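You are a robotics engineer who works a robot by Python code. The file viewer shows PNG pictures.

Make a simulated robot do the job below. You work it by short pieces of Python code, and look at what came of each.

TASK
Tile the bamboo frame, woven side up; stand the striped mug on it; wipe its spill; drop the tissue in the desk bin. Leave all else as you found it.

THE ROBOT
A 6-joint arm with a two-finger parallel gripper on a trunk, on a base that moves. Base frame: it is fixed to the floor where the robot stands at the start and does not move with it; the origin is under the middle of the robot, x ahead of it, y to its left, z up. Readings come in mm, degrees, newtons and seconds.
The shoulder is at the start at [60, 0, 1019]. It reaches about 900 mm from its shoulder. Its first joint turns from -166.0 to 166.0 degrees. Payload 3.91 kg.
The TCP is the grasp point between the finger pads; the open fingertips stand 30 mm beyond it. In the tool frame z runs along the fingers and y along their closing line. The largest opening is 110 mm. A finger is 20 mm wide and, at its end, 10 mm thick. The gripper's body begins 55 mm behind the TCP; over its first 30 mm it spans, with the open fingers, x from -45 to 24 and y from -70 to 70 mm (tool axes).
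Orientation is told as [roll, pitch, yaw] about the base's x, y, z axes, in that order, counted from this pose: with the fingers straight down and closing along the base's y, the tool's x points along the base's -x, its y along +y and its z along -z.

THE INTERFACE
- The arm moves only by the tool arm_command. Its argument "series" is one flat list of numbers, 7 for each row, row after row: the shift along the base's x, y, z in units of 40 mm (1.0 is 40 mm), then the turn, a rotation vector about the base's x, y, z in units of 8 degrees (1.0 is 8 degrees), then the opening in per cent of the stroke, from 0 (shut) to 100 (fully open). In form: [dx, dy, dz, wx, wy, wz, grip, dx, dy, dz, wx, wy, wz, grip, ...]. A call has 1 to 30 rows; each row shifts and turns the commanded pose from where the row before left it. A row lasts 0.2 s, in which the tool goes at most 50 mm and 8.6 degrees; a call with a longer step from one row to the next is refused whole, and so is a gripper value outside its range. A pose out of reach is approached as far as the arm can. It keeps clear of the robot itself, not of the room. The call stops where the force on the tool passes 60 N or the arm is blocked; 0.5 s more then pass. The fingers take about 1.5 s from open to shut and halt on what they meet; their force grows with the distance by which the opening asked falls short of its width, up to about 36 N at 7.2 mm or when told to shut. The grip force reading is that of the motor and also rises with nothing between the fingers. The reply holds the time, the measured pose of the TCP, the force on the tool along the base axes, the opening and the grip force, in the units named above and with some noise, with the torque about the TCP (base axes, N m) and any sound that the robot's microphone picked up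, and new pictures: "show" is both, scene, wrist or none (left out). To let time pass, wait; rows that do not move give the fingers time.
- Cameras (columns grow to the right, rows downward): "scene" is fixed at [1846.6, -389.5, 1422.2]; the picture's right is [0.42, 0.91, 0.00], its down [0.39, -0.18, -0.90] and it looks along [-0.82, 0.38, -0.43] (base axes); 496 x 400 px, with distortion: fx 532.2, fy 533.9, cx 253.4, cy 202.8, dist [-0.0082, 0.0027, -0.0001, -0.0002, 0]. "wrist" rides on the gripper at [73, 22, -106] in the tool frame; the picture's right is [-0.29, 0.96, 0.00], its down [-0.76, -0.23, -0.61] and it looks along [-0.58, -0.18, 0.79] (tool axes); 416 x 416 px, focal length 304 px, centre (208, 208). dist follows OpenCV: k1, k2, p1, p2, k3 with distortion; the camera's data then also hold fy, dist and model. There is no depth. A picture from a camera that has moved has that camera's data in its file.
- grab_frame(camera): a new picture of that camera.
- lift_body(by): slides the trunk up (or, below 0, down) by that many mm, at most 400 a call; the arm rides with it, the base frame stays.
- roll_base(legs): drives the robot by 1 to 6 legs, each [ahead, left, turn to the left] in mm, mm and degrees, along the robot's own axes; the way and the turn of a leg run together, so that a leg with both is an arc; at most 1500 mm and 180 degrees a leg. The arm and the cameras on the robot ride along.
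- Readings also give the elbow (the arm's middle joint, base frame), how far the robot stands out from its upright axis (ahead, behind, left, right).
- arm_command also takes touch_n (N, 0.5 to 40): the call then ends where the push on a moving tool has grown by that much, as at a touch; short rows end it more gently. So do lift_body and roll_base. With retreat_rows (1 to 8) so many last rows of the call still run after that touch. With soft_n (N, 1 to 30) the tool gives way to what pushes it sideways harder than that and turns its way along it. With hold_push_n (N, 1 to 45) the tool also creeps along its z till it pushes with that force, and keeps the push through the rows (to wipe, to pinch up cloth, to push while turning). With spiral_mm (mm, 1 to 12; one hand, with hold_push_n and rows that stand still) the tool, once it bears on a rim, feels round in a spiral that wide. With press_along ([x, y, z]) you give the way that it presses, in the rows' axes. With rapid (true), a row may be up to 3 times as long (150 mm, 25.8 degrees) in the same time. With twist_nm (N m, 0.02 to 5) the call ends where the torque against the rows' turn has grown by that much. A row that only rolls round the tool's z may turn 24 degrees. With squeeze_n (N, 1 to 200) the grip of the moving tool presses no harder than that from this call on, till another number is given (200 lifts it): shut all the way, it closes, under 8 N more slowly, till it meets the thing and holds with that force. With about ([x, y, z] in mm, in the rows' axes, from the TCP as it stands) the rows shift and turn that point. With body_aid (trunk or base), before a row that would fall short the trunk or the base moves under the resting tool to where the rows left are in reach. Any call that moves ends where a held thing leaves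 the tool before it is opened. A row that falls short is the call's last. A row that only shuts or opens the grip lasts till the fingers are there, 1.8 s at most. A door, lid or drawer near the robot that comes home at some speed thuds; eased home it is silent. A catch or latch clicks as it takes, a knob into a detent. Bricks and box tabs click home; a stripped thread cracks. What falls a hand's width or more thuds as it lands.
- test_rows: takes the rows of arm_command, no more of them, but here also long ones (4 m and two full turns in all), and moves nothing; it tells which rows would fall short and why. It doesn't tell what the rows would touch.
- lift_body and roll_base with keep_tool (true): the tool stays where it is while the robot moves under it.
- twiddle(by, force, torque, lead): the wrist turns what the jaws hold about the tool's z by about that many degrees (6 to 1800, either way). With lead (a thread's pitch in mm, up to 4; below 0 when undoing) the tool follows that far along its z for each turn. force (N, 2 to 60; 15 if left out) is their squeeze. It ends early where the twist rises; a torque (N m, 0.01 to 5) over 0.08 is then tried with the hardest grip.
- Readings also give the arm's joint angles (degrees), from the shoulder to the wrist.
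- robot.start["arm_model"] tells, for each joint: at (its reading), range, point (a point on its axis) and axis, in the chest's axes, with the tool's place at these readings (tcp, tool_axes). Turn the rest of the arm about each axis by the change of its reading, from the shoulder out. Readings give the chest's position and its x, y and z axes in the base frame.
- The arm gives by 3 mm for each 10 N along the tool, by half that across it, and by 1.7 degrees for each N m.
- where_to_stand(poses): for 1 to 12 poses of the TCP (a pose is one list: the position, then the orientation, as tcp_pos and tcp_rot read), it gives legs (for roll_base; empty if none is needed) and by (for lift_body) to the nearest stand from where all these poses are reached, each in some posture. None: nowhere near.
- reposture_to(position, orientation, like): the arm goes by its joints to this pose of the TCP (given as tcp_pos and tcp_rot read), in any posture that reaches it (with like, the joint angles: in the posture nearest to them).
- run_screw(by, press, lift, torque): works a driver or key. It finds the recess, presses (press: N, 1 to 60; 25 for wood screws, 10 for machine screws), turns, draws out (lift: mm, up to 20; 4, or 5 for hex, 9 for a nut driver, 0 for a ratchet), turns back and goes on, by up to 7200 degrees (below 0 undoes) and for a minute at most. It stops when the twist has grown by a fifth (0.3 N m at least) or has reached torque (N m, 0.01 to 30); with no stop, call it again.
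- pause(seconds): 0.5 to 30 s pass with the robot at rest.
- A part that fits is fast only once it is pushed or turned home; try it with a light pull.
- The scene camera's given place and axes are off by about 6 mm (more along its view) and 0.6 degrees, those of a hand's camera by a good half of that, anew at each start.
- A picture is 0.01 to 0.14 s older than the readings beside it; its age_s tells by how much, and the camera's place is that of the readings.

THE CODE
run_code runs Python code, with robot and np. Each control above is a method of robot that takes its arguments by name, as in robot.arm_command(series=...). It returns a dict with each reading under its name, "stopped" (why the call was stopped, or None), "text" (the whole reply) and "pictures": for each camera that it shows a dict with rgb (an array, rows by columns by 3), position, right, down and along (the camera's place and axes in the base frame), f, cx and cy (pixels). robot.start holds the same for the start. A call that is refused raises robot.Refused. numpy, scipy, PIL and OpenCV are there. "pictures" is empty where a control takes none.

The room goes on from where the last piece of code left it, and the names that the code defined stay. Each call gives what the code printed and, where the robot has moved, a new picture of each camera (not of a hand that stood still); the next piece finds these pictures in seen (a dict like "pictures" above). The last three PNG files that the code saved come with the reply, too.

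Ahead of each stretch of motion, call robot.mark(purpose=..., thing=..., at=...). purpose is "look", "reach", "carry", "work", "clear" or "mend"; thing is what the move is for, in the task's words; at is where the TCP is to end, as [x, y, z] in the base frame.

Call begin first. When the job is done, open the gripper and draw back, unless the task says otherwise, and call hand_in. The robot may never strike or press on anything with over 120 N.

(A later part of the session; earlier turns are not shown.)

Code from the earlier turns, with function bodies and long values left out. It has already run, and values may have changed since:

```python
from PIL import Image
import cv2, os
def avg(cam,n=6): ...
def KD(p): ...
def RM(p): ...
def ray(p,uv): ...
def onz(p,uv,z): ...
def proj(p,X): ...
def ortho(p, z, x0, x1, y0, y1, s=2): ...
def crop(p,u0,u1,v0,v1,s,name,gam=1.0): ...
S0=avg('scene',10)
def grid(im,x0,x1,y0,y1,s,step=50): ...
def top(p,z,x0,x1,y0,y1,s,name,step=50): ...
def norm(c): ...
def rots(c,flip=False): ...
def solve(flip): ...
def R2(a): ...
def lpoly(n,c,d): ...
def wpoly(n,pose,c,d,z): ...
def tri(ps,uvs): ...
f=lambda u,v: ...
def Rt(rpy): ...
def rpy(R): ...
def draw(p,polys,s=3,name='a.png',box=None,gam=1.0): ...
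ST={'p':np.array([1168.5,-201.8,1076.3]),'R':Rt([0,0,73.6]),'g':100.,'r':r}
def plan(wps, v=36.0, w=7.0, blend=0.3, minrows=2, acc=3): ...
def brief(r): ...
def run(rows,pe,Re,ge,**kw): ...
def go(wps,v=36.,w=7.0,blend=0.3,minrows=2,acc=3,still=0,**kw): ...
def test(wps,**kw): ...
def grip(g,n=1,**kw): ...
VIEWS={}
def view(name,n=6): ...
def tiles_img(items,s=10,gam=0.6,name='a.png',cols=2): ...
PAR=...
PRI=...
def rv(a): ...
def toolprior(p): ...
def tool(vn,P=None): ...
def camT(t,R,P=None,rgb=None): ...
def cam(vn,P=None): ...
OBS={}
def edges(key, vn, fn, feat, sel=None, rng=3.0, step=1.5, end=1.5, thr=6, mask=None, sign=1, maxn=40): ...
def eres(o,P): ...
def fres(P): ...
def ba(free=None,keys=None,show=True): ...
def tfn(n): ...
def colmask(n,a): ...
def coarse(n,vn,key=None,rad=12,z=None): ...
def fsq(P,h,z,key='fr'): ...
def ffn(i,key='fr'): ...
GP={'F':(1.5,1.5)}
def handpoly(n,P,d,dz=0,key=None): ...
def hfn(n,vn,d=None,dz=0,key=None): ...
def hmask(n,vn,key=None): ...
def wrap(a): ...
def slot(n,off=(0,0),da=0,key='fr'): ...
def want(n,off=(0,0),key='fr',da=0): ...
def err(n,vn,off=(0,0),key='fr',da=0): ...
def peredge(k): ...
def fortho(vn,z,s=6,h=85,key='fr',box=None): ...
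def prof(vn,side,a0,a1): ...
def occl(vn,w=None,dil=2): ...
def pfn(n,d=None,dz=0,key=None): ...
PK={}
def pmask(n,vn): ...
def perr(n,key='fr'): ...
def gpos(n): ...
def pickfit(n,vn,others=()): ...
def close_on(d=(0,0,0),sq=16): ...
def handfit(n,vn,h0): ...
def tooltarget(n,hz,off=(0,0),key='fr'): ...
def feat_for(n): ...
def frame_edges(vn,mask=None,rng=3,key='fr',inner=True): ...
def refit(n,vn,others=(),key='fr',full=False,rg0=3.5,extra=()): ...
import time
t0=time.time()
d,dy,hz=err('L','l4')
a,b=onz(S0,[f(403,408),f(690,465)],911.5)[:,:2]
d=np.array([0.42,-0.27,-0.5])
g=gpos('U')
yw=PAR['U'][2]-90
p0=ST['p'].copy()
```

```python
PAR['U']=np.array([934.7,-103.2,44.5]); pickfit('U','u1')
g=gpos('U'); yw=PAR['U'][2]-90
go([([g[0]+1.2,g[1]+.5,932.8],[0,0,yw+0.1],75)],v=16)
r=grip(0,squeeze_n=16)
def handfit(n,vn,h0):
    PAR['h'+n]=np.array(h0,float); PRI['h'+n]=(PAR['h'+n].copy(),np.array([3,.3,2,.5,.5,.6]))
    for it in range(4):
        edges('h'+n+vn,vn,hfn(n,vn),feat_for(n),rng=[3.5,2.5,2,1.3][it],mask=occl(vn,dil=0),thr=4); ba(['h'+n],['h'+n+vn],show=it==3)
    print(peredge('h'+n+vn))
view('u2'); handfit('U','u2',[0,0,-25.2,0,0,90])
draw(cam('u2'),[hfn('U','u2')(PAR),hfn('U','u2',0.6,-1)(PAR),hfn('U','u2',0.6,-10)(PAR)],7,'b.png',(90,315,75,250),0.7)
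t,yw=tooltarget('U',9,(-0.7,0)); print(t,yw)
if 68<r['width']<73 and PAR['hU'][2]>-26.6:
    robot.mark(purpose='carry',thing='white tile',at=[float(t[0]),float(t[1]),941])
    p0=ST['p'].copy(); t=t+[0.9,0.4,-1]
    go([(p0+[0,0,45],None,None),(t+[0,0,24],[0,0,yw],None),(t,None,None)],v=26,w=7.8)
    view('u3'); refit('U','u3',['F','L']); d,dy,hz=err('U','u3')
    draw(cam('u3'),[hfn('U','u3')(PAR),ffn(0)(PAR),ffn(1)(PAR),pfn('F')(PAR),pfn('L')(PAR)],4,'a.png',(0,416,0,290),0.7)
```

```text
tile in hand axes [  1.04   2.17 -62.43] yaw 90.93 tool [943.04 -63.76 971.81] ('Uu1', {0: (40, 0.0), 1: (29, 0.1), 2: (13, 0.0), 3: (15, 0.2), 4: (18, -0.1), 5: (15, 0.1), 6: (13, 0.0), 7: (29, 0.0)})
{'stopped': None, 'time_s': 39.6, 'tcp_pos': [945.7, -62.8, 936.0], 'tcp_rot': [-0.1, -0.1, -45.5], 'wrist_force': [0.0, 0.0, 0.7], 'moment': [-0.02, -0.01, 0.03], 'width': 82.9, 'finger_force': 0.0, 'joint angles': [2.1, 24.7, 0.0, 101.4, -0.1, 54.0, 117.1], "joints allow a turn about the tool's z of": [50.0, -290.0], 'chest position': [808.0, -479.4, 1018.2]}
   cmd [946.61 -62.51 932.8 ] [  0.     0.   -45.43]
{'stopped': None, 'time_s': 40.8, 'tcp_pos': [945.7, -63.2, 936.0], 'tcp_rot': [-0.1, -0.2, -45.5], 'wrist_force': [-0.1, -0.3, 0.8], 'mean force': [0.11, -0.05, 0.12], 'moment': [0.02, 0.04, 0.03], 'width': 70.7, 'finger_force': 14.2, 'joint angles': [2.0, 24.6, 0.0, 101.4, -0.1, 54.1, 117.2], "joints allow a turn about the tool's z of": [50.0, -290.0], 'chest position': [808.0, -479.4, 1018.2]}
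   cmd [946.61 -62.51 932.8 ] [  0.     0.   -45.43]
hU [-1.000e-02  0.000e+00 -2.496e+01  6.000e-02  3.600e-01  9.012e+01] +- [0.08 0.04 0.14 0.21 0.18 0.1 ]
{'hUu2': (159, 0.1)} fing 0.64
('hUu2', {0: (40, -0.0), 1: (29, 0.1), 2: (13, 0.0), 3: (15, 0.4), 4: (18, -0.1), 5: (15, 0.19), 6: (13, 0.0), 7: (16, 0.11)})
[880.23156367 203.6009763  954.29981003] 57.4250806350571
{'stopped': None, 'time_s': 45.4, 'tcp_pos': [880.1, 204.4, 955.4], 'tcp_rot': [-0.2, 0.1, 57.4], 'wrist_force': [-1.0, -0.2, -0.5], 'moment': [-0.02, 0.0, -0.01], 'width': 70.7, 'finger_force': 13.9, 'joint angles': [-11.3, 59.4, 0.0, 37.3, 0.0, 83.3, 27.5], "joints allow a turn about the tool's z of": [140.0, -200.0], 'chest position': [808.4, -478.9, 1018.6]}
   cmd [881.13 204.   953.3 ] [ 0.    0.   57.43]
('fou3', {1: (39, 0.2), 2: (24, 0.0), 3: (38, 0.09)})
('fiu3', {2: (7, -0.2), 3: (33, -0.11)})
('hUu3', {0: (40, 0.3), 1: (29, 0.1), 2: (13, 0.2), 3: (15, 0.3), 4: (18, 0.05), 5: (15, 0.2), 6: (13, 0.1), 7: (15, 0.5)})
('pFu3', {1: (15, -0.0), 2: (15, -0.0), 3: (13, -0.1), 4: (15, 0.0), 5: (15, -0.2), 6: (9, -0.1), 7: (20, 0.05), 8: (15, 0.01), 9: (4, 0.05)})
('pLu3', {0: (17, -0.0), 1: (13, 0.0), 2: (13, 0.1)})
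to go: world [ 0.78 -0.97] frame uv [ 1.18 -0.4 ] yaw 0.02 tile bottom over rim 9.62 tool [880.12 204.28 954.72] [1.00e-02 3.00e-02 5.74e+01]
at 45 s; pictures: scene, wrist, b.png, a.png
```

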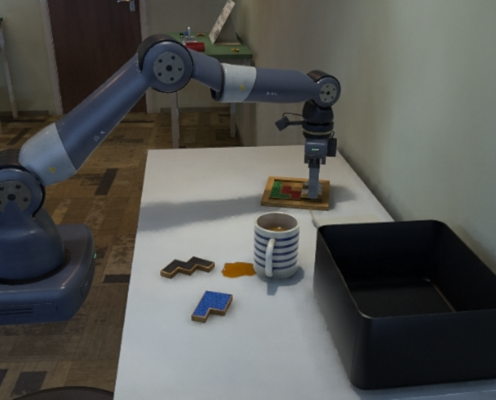

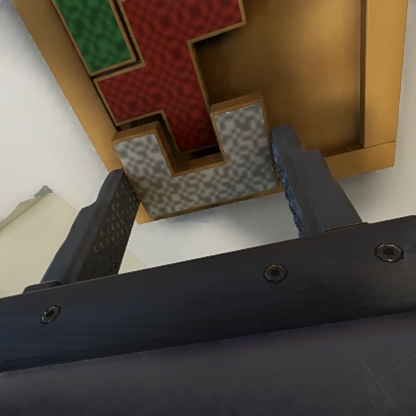

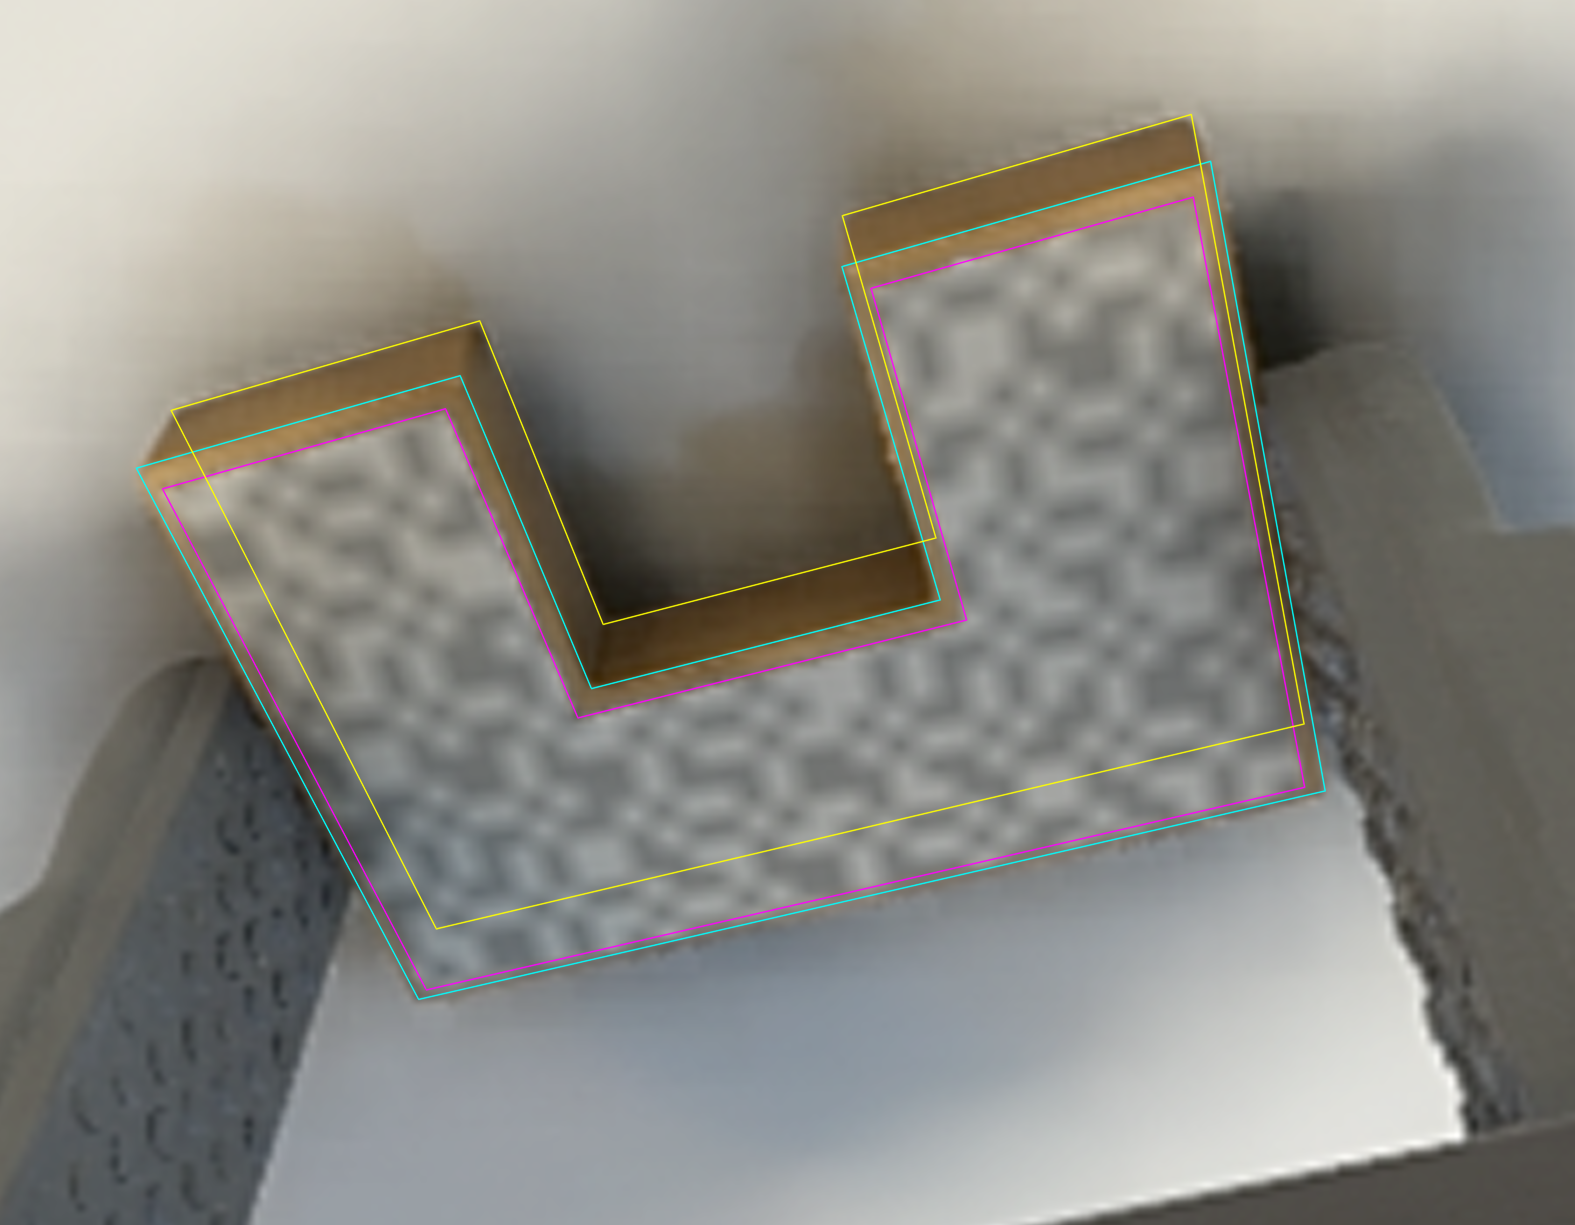

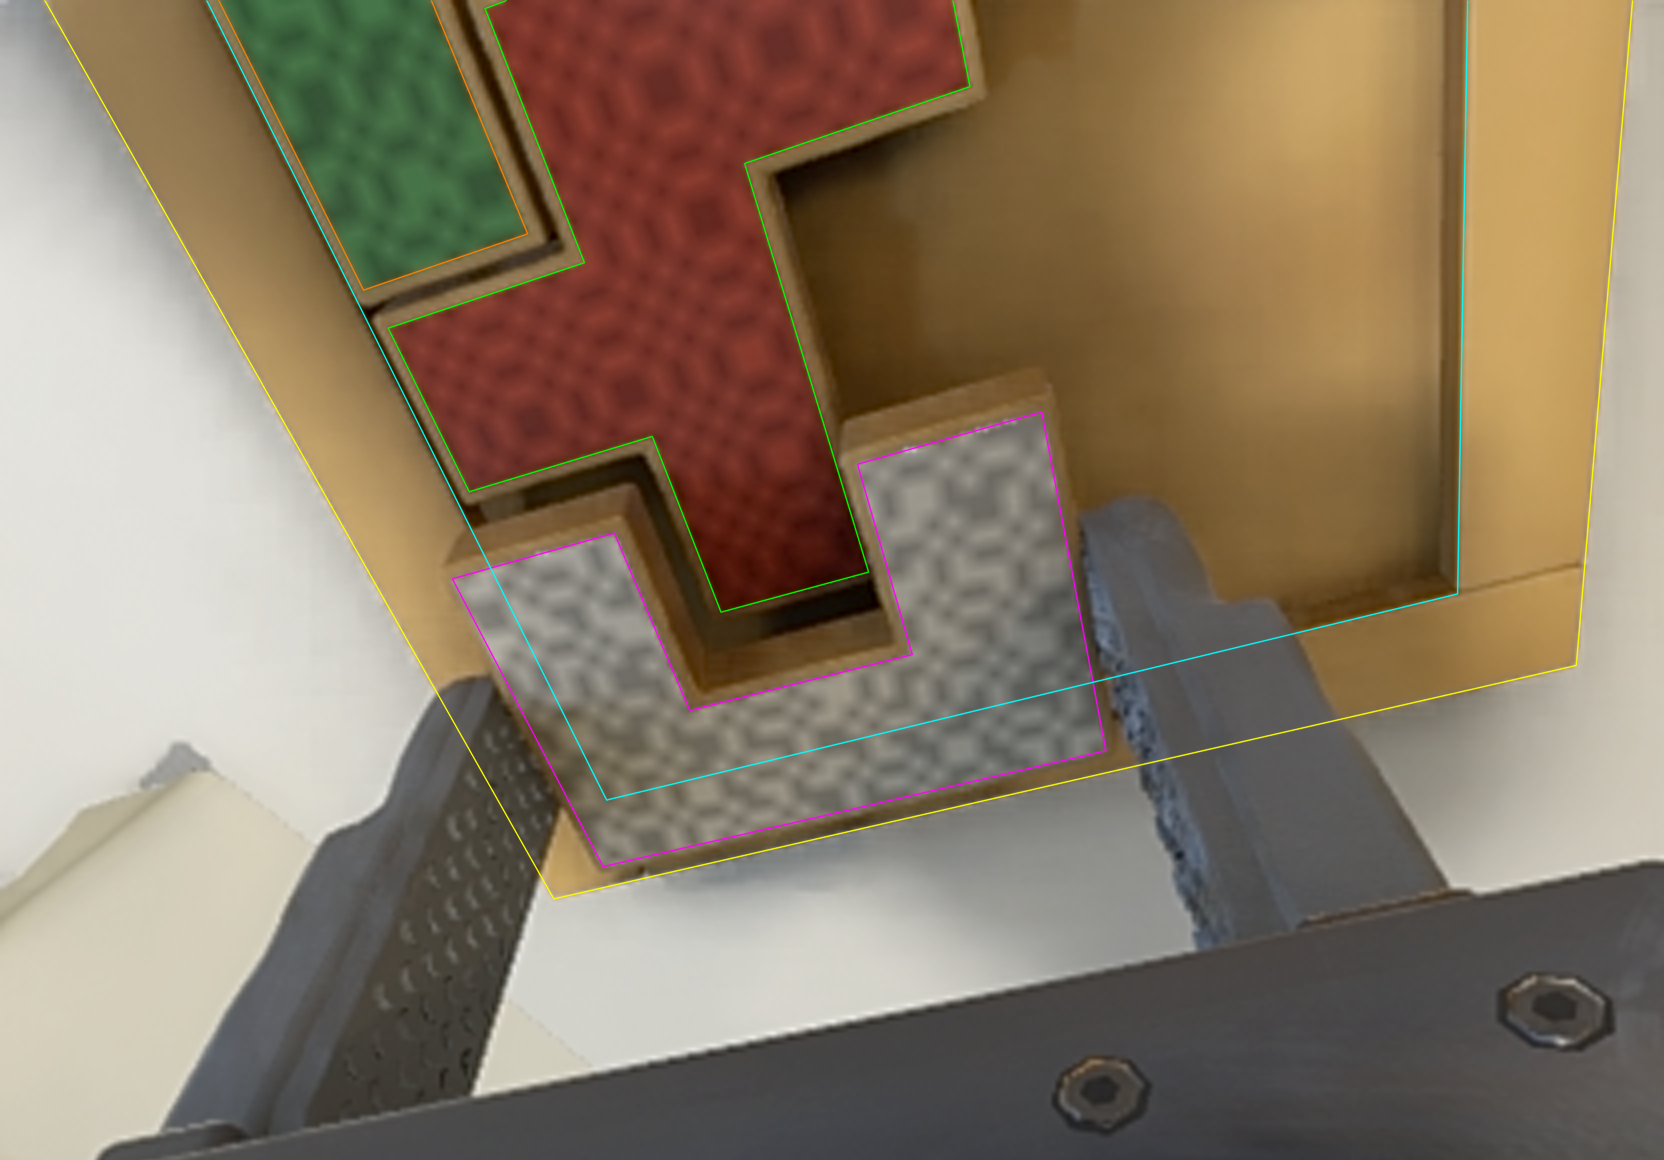

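```python
ba(show=['he','fr','fab','zr','zp','c','hU']); perr('F'); perr('L')
d,dy,hz=err('U','u3')
def uvw(u,v,z=0): return np.r_[R2(PAR['fr'][2])@[u,v],z]
p0=ST['p'].copy()
r=go([(p0+uvw(0,-0.1,-hz+3),None,None),(p0+uvw(0,-0.35,-hz+0.8),None,None),(p0+uvw(0,-0.35,-hz-1.5),None,None),(p0+uvw(1.1,-0.2,-hz-3.8),None,None)],v=1.5,acc=1,touch_n=2.5)
view('u4'); PK['F']='pF2'; PAR['pF2']=PAR['pF'].copy(); refit('U','u4',['F','L'],extra=['pF2']); d,dy,hz=err('U','u4'); print(PAR['hU']); perr('F')
draw(cam('u4'),[hfn('U','u4')(PAR),ffn(0)(PAR),ffn(1)(PAR),pfn('F')(PAR),pfn('L')(PAR)],4,'a.png',(0,416,0,290),0.7)
```

```text
he [-2.12  3.62  3.98  0.45  0.21 -0.6 ] +- [0.26 0.2  0.59 0.05 0.04 0.09]
c [23.89] +- [0.05]
fr [840.15 183.79 -32.45] +- [0.26 0.23 0.09]
fab [60.31 75.97] +- [0.13 0.16]
zr [910.22] +- [0.59]
zp [914.5] +- [0.59]
hU [-1.700e-01  1.000e-02 -2.467e+01  1.100e-01  1.000e-02  9.013e+01] +- [0.21 0.1  0.56 0.18 0.15 0.12]
{'fil4': (5, 0.07), 'fnl4': (6, 0.11), 'pFl5': (111, 0.08), 'pLl5': (150, 0.1), 'fol5': (44, 0.08), 'fil5': (4, 0.41), 'fnl5': (7, 0.13), 'Uu1': (172, 0.1), 'hUu2': (159, 0.16), 'hUu3': (158, 0.2), 'pFu3': (121, 0.05), 'pLu3': (43, 0.05), 'fou3': (101, 0.08), 'fiu3': (40, 0.14)} fing 0.67
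F off its cell uv [-1.25  0.07] deg 0.27
L off its cell uv [-0.41 -0.31] deg 0.34
to go: world [ 0.82 -1.02] frame uv [ 1.24 -0.42] yaw 0.02 tile bottom over rim 9.83 tool [880.11 204.42 954.72] [-0.06  0.07 57.4 ]
{'stopped': None, 'time_s': 47.8, 'tcp_pos': [880.5, 203.0, 941.9], 'tcp_rot': [-0.2, 0.1, 57.4], 'wrist_force': [0.7, -0.8, -0.4], 'moment': [0.0, -0.03, -0.01], 'width': 70.7, 'finger_force': 13.9, 'joint angles': [-11.3, 59.7, 0.0, 39.0, 0.0, 81.3, 27.5], "joints allow a turn about the tool's z of": [140.0, -200.0], 'chest position': [808.4, -479.0, 1018.6]}
   cmd [881.95 203.24 939.67] [ 0.    0.   57.43]
('fou4', {1: (38, -0.0), 2: (53, -0.0), 3: (6, -0.05)})
('fiu4', {2: (6, -0.15), 3: (33, 0.0)})
('hUu4', {0: (40, 0.2), 1: (29, -0.0), 2: (13, 0.1), 3: (15, 0.2), 4: (18, 0.0), 5: (15, 0.2), 6: (13, -0.1), 7: (15, 0.2)})
('pFu4', {1: (15, -0.0), 2: (15, 0.02), 3: (13, 0.1), 7: (29, -0.0), 8: (15, -0.0), 9: (5, 0.1)})
('pLu4', {0: (18, 0.0), 1: (13, -0.09), 2: (14, 0.1)})
to go: world [0.25 0.59] frame uv [-0.11  0.63] yaw -0.01 tile bottom over rim -3.08 tool [880.7  202.83 941.73] [-0.08  0.14 57.4 ]
[-1.82090857e-01  8.10781414e-03 -2.45891904e+01  2.33206288e-01
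 -1.88543614e-01  9.01644555e+01]
F off its cell uv [-0.62 -0.73] deg -0.3
at 48 s; pictures: scene, wrist, a.png
```

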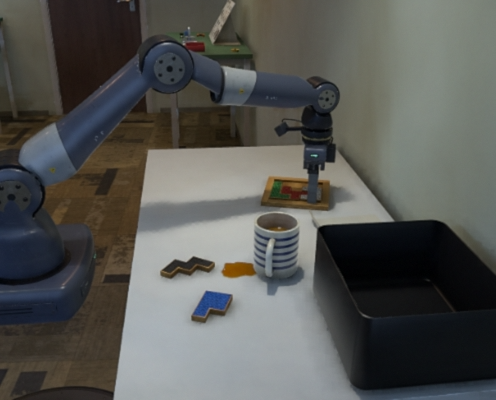

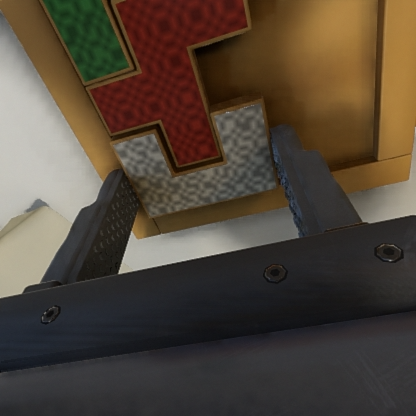

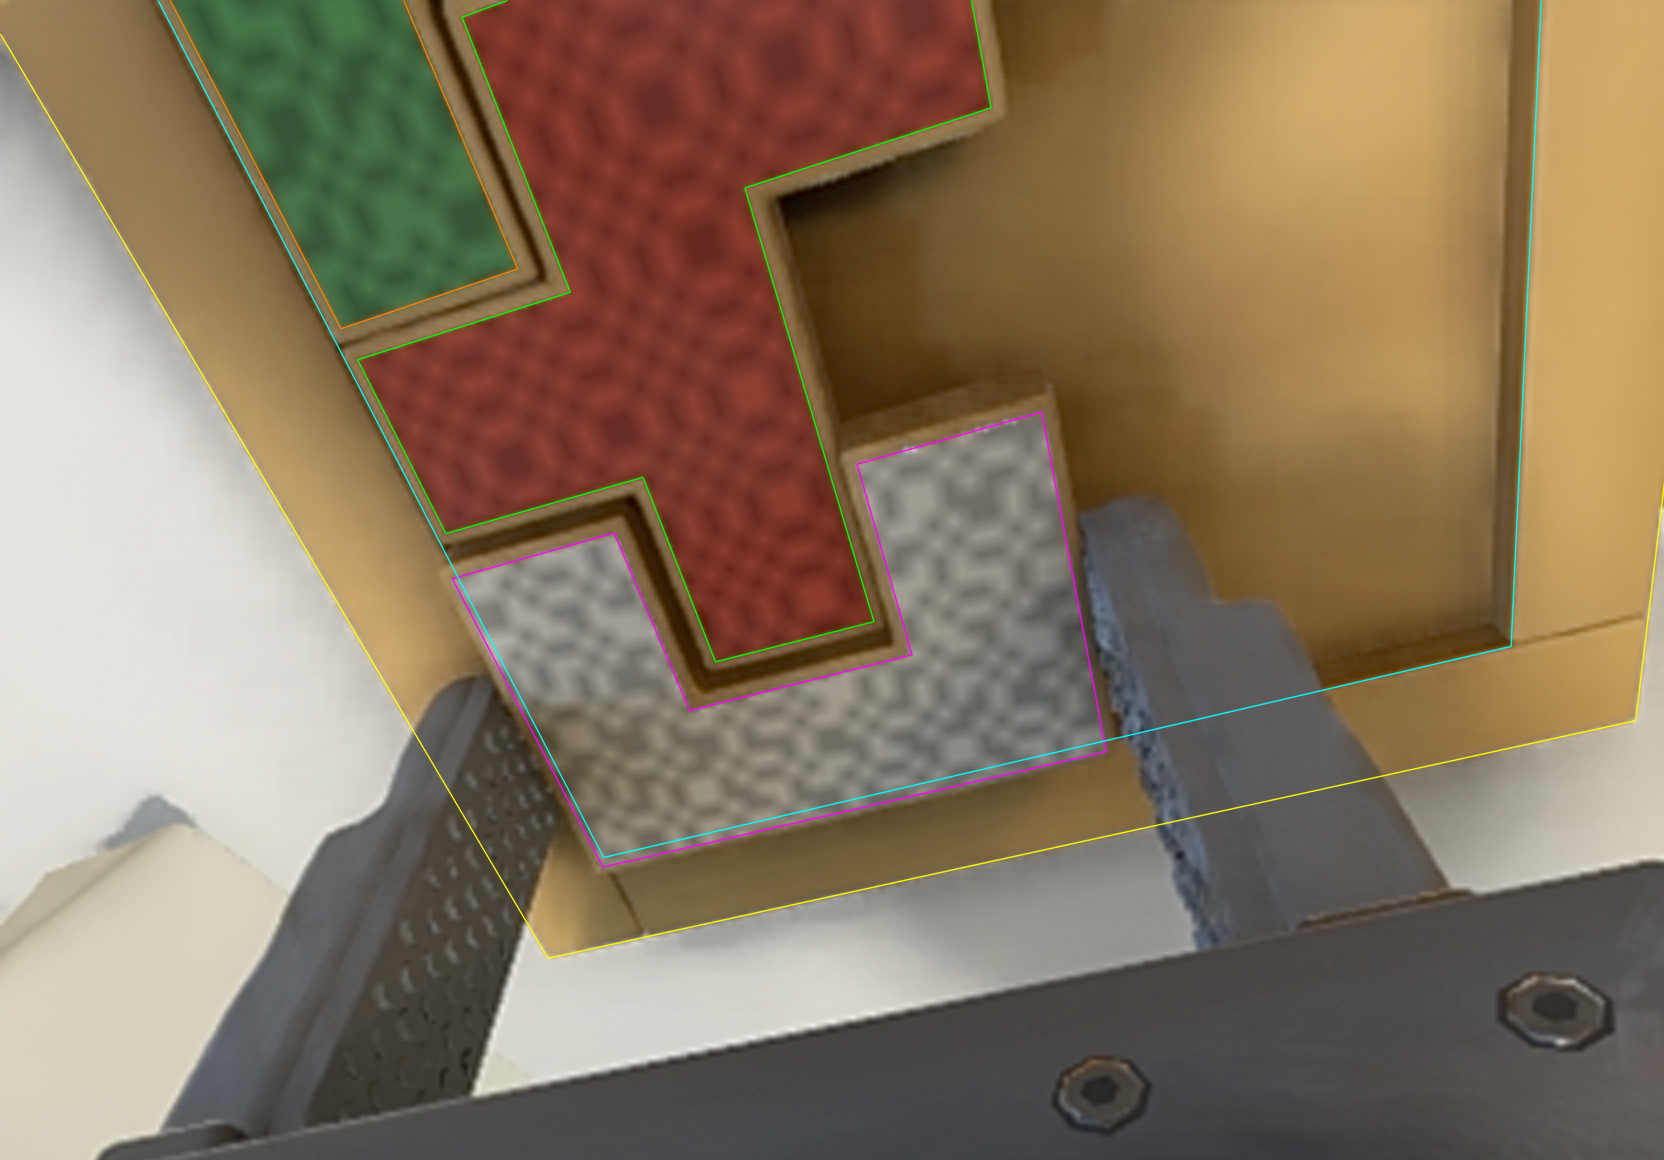

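```python
robot.mark(purpose='clear',thing='white tile',at=[881,203,982])
d=uvw(0.1,0.7,-0.9)
run([list(d/80)+[0,0,0,0]]*2+[[0]*6+[73]],ST['p']+d,ST['R'],73)
view('u5'); PAR['pU']=slot('U'); refit(None,'u5',['F','L','U'],extra=['pU']); perr('U')
GP['W']=(2.58,2.0); g=gpos('W'); yw=wrap(PAR['W'][2]+180); print(g,yw)
robot.mark(purpose='reach',thing='dark tile',at=[float(g[0]),float(g[1]),934])
p0=ST['p'].copy()
go([(p0+[0,0,48],None,None),([g[0]+1.2,g[1]+.6,985],[0,0,yw],56),([g[0]+1.2,g[1]+.6,933],None,56)],v=32)
view('d1'); print(coarse('W','d1',rad=6)); pickfit('W','d1')
draw(cam('d1'),[tfn('W')(PAR)],3,'a.png',(0,416,0,300),0.7)
```

```text
{'stopped': None, 'time_s': 48.6, 'tcp_pos': [880.5, 202.8, 941.8], 'tcp_rot': [-0.3, 0.2, 57.5], 'wrist_force': [-0.9, -0.4, 1.9], 'moment': [-0.01, -0.09, -0.01], 'width': 80.6, 'finger_force': 0.1, 'joint angles': [-11.3, 59.8, 0.0, 38.9, -0.2, 81.5, 27.6], "joints allow a turn about the tool's z of": [140.0, -200.0], 'chest position': [808.4, -479.1, 1018.6]}
   cmd [882.41 203.78 938.77] [ 0.    0.   57.43]
('fou5', {1: (1, 1.34), 2: (49, -0.12)})
('fiu5', {2: (2, 0.59)})
('pFu5', {0: (1, -1.03), 2: (14, -0.08), 4: (14, -0.08), 6: (11, 0.22), 8: (1, 1.41)})
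('pLu5', {1: (12, -0.13), 2: (14, -0.08)})
('pUu5', {0: (39, 0.08), 2: (12, 0.06), 4: (17, 0.11), 5: (12, -0.02), 6: (12, -0.03)})
U off its cell uv [-0.16 -0.55] deg -0.54
[1049.34416296 -183.82851489] 39.55164856830842
{'stopped': None, 'time_s': 53.6, 'tcp_pos': [1048.9, -185.4, 935.2], 'tcp_rot': [-0.3, 0.1, 39.8], 'wrist_force': [-0.4, 0.2, 0.4], 'moment': [-0.01, 0.01, -0.01], 'width': 63.1, 'finger_force': 0.1, 'joint angles': [26.7, 17.8, 0.0, 110.9, -0.2, 51.4, 7.1], "joints allow a turn about the tool's z of": [160.0, -180.0], 'chest position': [810.0, -479.4, 1018.1]}
   cmd [1050.54 -183.23  933.  ] [ 0.    0.   39.55]
(np.float32(11408.546), np.float64(1.0), np.float64(-0.3333333333333333), np.float64(2.0))
tile in hand axes [  1.96   1.22 -26.5 ] yaw 179.93 tool [1048.56 -184.77  935.98] ('Wd1', {1: (5, -0.19), 2: (15, -0.09), 3: (29, -0.01), 4: (13, -0.01), 5: (15, -0.19), 6: (15, -0.02), 7: (15, -0.0), 8: (10, -0.13)})
at 54 s; pictures: scene, wrist, a.png
```

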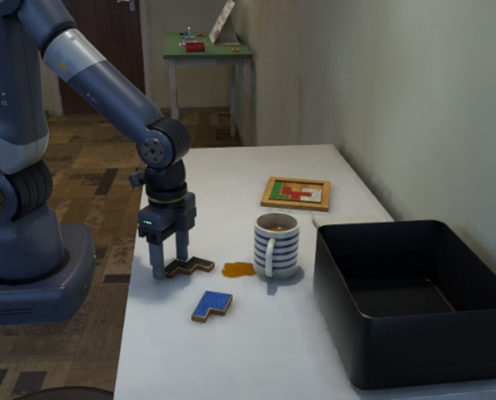

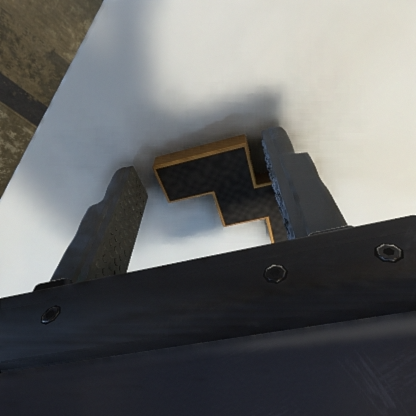

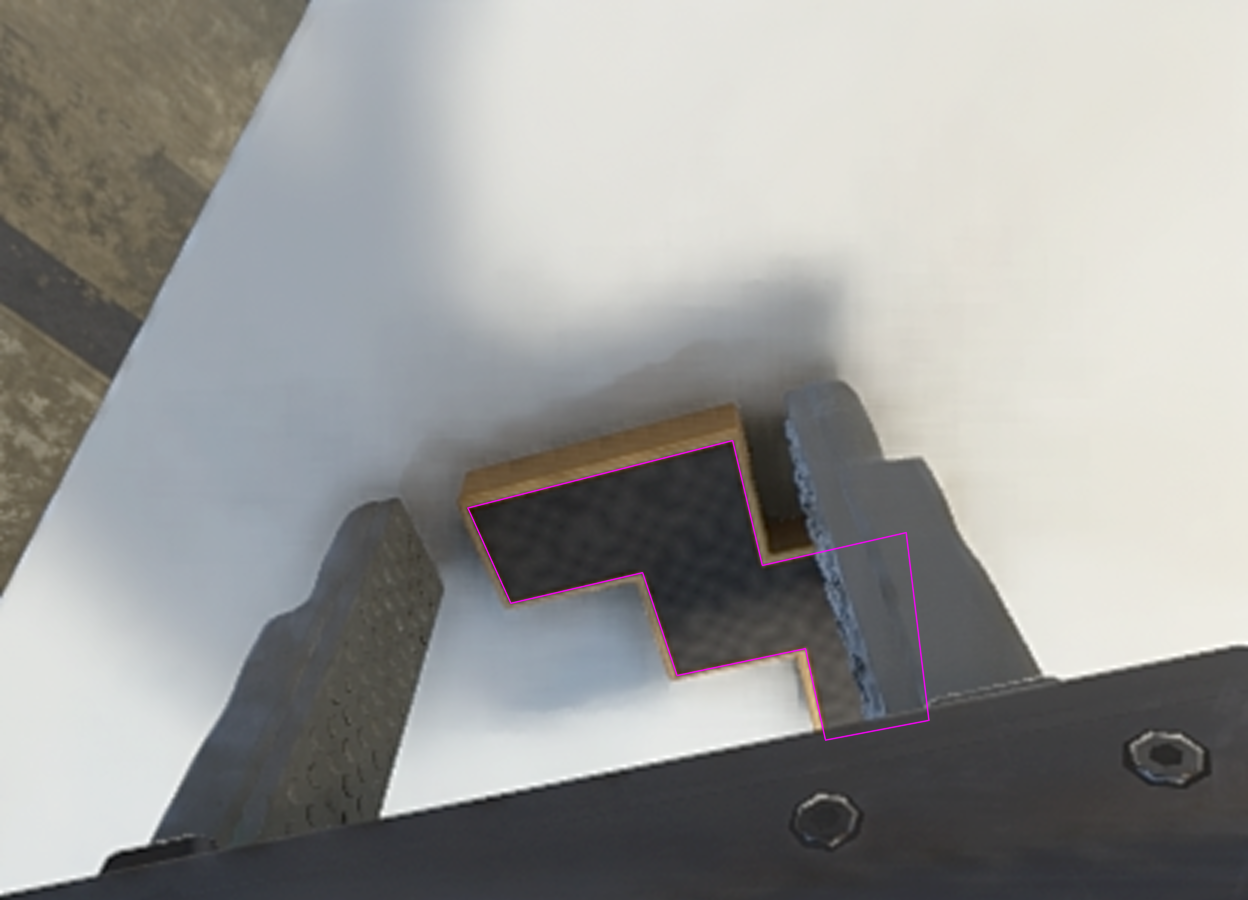

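```python
for k in[k for k in OBS if k.endswith('u5')]: OBS.pop(k)
PAR['v_u5']=np.zeros(6); PAR['pU']=slot('U')
draw(cam('u5'),[pfn('U')(PAR),ffn(0)(PAR),ffn(1)(PAR),pfn('F')(PAR),pfn('L')(PAR)],3,'a.png',(0,416,0,290),0.7)
S2=avg('scene',6)
Image.fromarray(np.vstack([cv2.resize(s['rgb'][168:218,250:340],None,fx=12,fy=12,interpolation=cv2.INTER_CUBIC) for s in(S0,S2)])).save('b.png')
a=VIEWS['d1']['rgb'][130:250,145:300].astype(float)
Image.fromarray(cv2.resize(np.clip(a*3,0,255).astype(np.uint8),None,fx=7,fy=7,interpolation=cv2.INTER_CUBIC)).save('c.png')
```

```text
at 54 s; pictures: a.png, b.png, c.png
```

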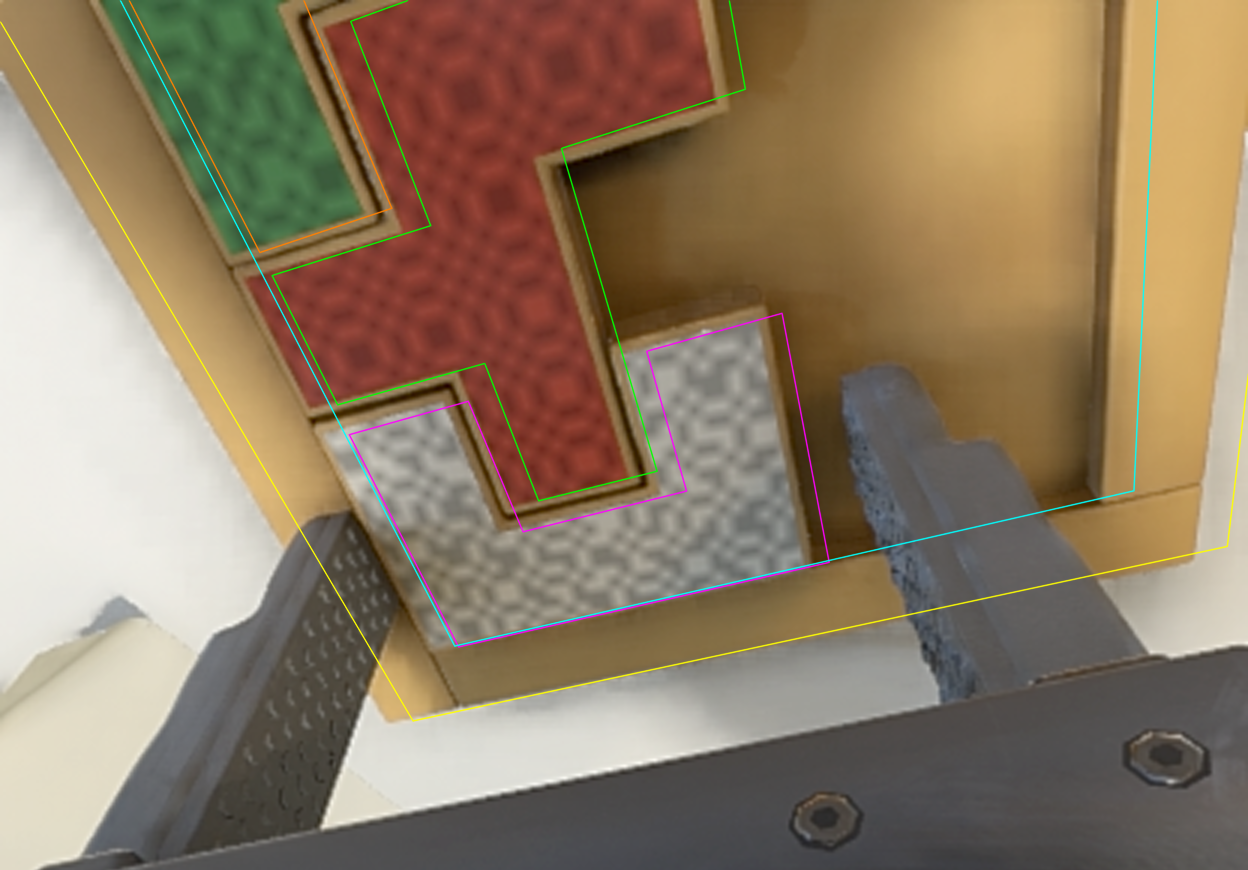

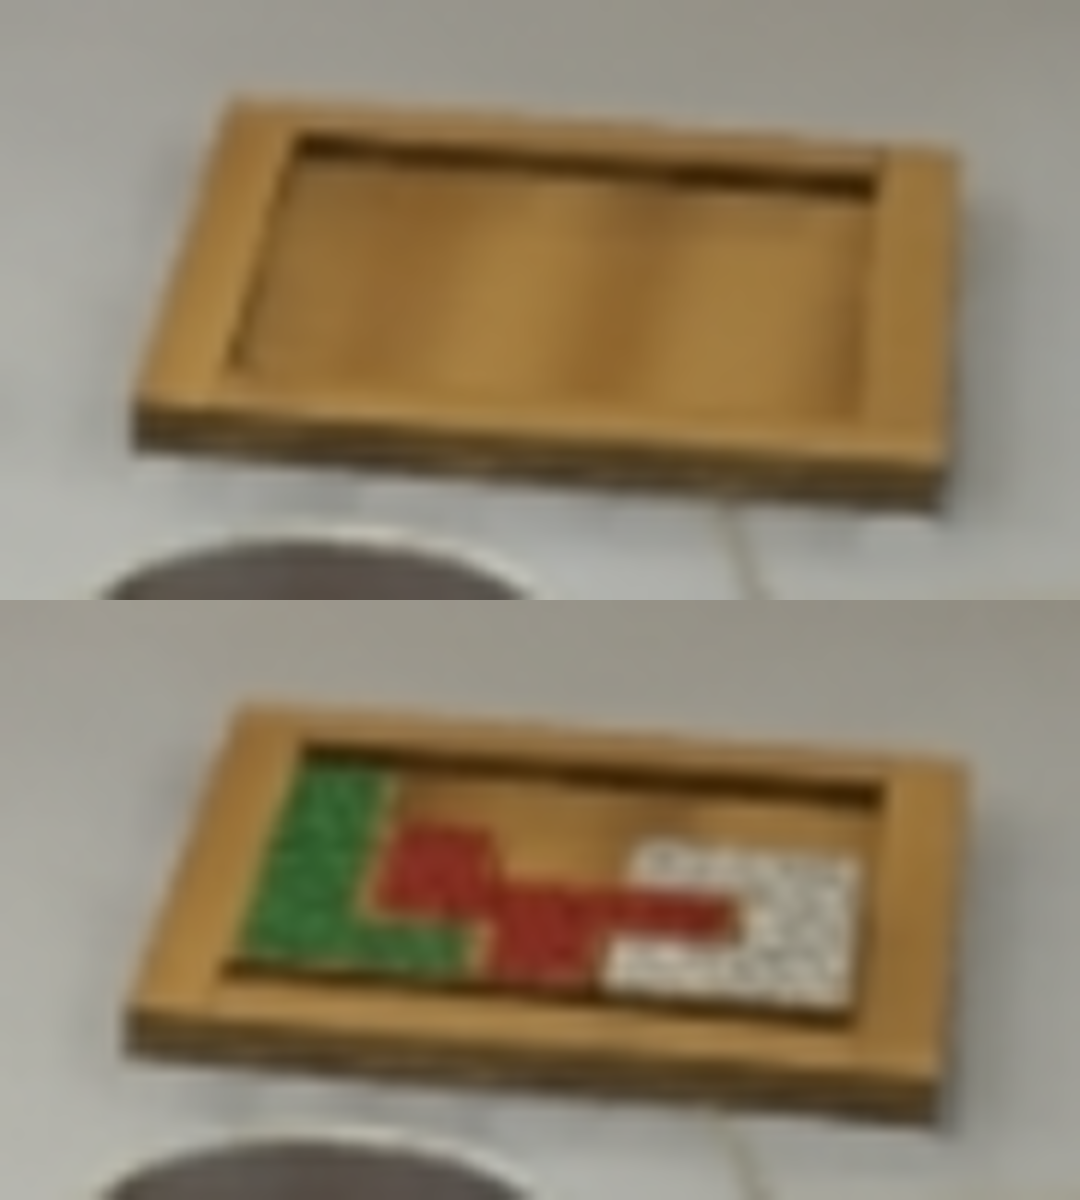

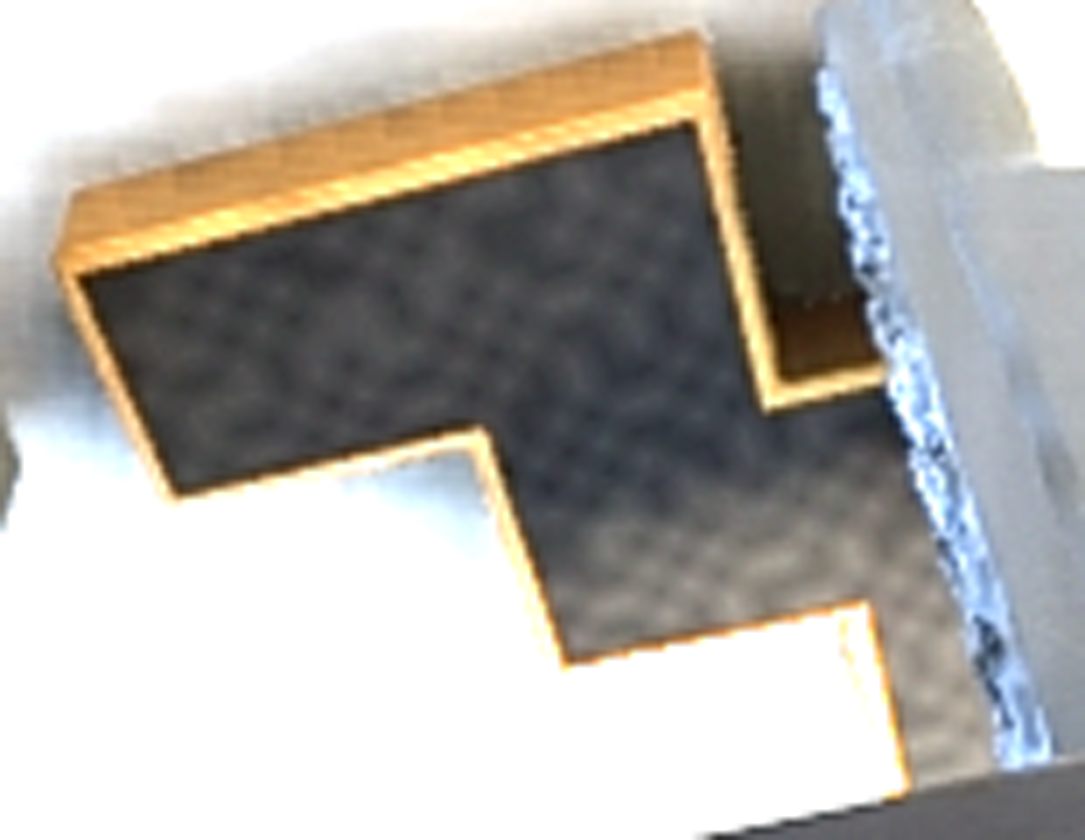

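```python
FK='fr2'; PAR['fr2']=PAR['fr']+np.r_[uvw(3.6,0.8)[:2],-0.6]; PRI['fr2']=(PAR['fr2'].copy(),np.array([10,10,5.]))
def carry_tiles(old,new,names,suf):
    for n in names:
        q=PAR[PK.get(n,'p'+n)]; da=PAR[new][2]-PAR[old][2]
        PK[n]='p'+n+suf; PAR[PK[n]]=np.r_[PAR[new][:2]+R2(da)@(q[:2]-PAR[old][:2]),q[2]+da]; PRI[PK[n]]=(PAR[PK[n]].copy(),np.array([5,5,3.]))
carry_tiles('fr','fr2','FLU','b'); PAR.pop('pU')
refit(None,'u5',['F','L','U'],key='fr2',extra=['fr2','pFb','pLb','pUb'])
print(PAR['fr2'],PAR['v_u5']); [perr(n,'fr2') for n in 'FLU']
dh=R2(39.7)@[1.2,0.8]
r=close_on((dh[0],dh[1],-1.3),sq=20)
view('d2'); handfit('W','d2',[0.6,0,-25.2,0,0,180])
draw(cam('d2'),[hfn('W','d2')(PAR),hfn('W','d2',0.6,-1)(PAR),hfn('W','d2',0.6,-10)(PAR)],7,'b.png',(110,335,105,260),0.7)
t,yw=tooltarget('W',9,(-0.3,0),'fr2'); print(t,yw)
if 43<r['width']<49 and PAR['hW'][2]>-26.4:
    robot.mark(purpose='carry',thing='dark tile',at=[float(t[0]),float(t[1]),942])
    p0=ST['p'].copy(); t=t+[1.2,0.3,-1.5]
    go([(p0+[0,0,48],None,None),(t+[0,0,24],[0,0,yw],None),(t,None,None)],v=30,w=7.5)
    view('d3'); refit('W','d3',['F','L','U'],key='fr2',extra=['fr2','pFb','pLb']); 
    ba(['fr2','pFb','pLb','pUb','v_d3','v_u5','hW'],show=False); print(PAR['fr2'],PAR['v_d3'],PAR['hW']); [perr(n,'fr2') for n in 'FLU']
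    d,dy,hz=err('W','d3',key='fr2')
    draw(cam('d3'),[hfn('W','d3')(PAR),ffn(0,FK)(PAR),ffn(1,FK)(PAR)]+[pfn(n)(PAR) for n in 'FLU'],4,'a.png',(0,416,0,290),0.7)
```

```text
('fou5', {1: (36, -0.11), 2: (51, 0.0), 3: (28, -0.0)})
('fiu5', {2: (4, -0.05), 3: (35, 0.0)})
('pFu5', {0: (3, 0.1), 1: (15, 0.1), 2: (15, -0.01), 3: (13, 0.09), 4: (15, 0.01), 5: (15, -0.11), 6: (13, -0.1), 7: (31, 0.01), 8: (15, 0.08), 9: (6, 0.05)})
('pLu5', {0: (19, 0.02), 1: (13, -0.01), 2: (15, 0.08)})
('pUu5', {0: (40, 0.3), 1: (29, 0.1), 2: (13, 0.2), 3: (15, 0.3), 4: (18, 0.1), 5: (15, 0.1), 6: (13, 0.11), 7: (14, 0.3)})
[843.59332341 181.79087721 -33.46665444] [ 0.02241617  0.03931241 -0.34329826 -0.03564015  0.05547405  0.0011277 ]
F off its cell uv [-0.57 -0.61] deg -0.27
L off its cell uv [-0.37 -0.2 ] deg 0.31
U off its cell uv [-0.75 -0.58] deg 0.24
{'stopped': None, 'time_s': 55.0, 'tcp_pos': [1050.1, -183.2, 933.7], 'tcp_rot': [-0.3, 0.1, 39.8], 'wrist_force': [0.0, 0.1, 1.1], 'moment': [-0.01, 0.01, -0.02], 'width': 46.5, 'finger_force': 21.1, 'joint angles': [26.6, 18.2, 0.0, 110.7, -0.3, 51.2, 7.3], "joints allow a turn about the tool's z of": [160.0, -180.0], 'chest position': [810.0, -479.4, 1018.1]}
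   cmd [1050.96 -181.85  931.7 ] [ 0.    0.   39.55]
hW [  0.85  -0.28 -25.48   0.33  -0.33 180.61] +- [0.31 0.07 0.56 0.36 0.36 0.2 ]
{'hWd2': (88, 0.1)} fing 0.67
('hWd2', {2: (15, -0.2), 3: (29, -0.0), 4: (2, 0.35), 5: (15, -0.1), 6: (15, -0.1), 7: (12, 0.1)})
[781.59262584 180.1734436  954.6991214 ] -34.07308839900267
{'stopped': None, 'time_s': 59.9, 'tcp_pos': [782.6, 178.9, 956.2], 'tcp_rot': [-0.1, 0.2, -33.9], 'wrist_force': [1.0, 1.0, -1.2], 'moment': [0.01, -0.02, 0.01], 'width': 46.5, 'finger_force': 21.6, 'joint angles': [-20.4, 54.1, 0.0, 47.1, 0.2, 78.8, 127.9], "joints allow a turn about the tool's z of": [40.0, -300.0], 'chest position': [808.7, -479.3, 1018.5]}
   cmd [782.79 180.47 953.2 ] [  0.     0.   -34.07]
('fod3', {0: (26, -0.0)})
('fid3', {0: (2, 0.2), 2: (24, -0.0)})
('fnd3', {3: (38, 0.0)})
('hWd3', {2: (15, -0.0), 3: (29, -0.0), 4: (2, 0.81), 5: (14, 0.0), 6: (15, -0.09), 7: (12, 0.2)})
('pFd3', {0: (10, -0.09), 6: (3, -0.21), 7: (3, -0.03)})
('pLd3', {3: (8, -0.21), 5: (18, -0.09)})
('pUd3', {0: (17, 0.2), 1: (25, -0.0), 3: (6, 0.7), 4: (5, 0.4)})
[843.78405634 182.36626235 -33.48204223] [-0.20367524 -0.47477977 -0.45441481 -0.0624285   0.06498536  0.01919768] [  0.83133654  -0.26812734 -25.39724493   0.39982362  -0.44684688
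 180.66067747]
F off its cell uv [-0.53 -0.69] deg -0.29
L off its cell uv [-0.35 -0.3 ] deg 0.31
U off its cell uv [-0.67 -0.63] deg 0.18
to go: world [0.47 2.35] frame uv [-0.9   2.22] yaw -0.25 tile bottom over rim 9.76 tool [781.63 178.25 955.38] [ -0.2    0.19 -33.89]
at 60 s; pictures: scene, wrist, b.png, a.png
```

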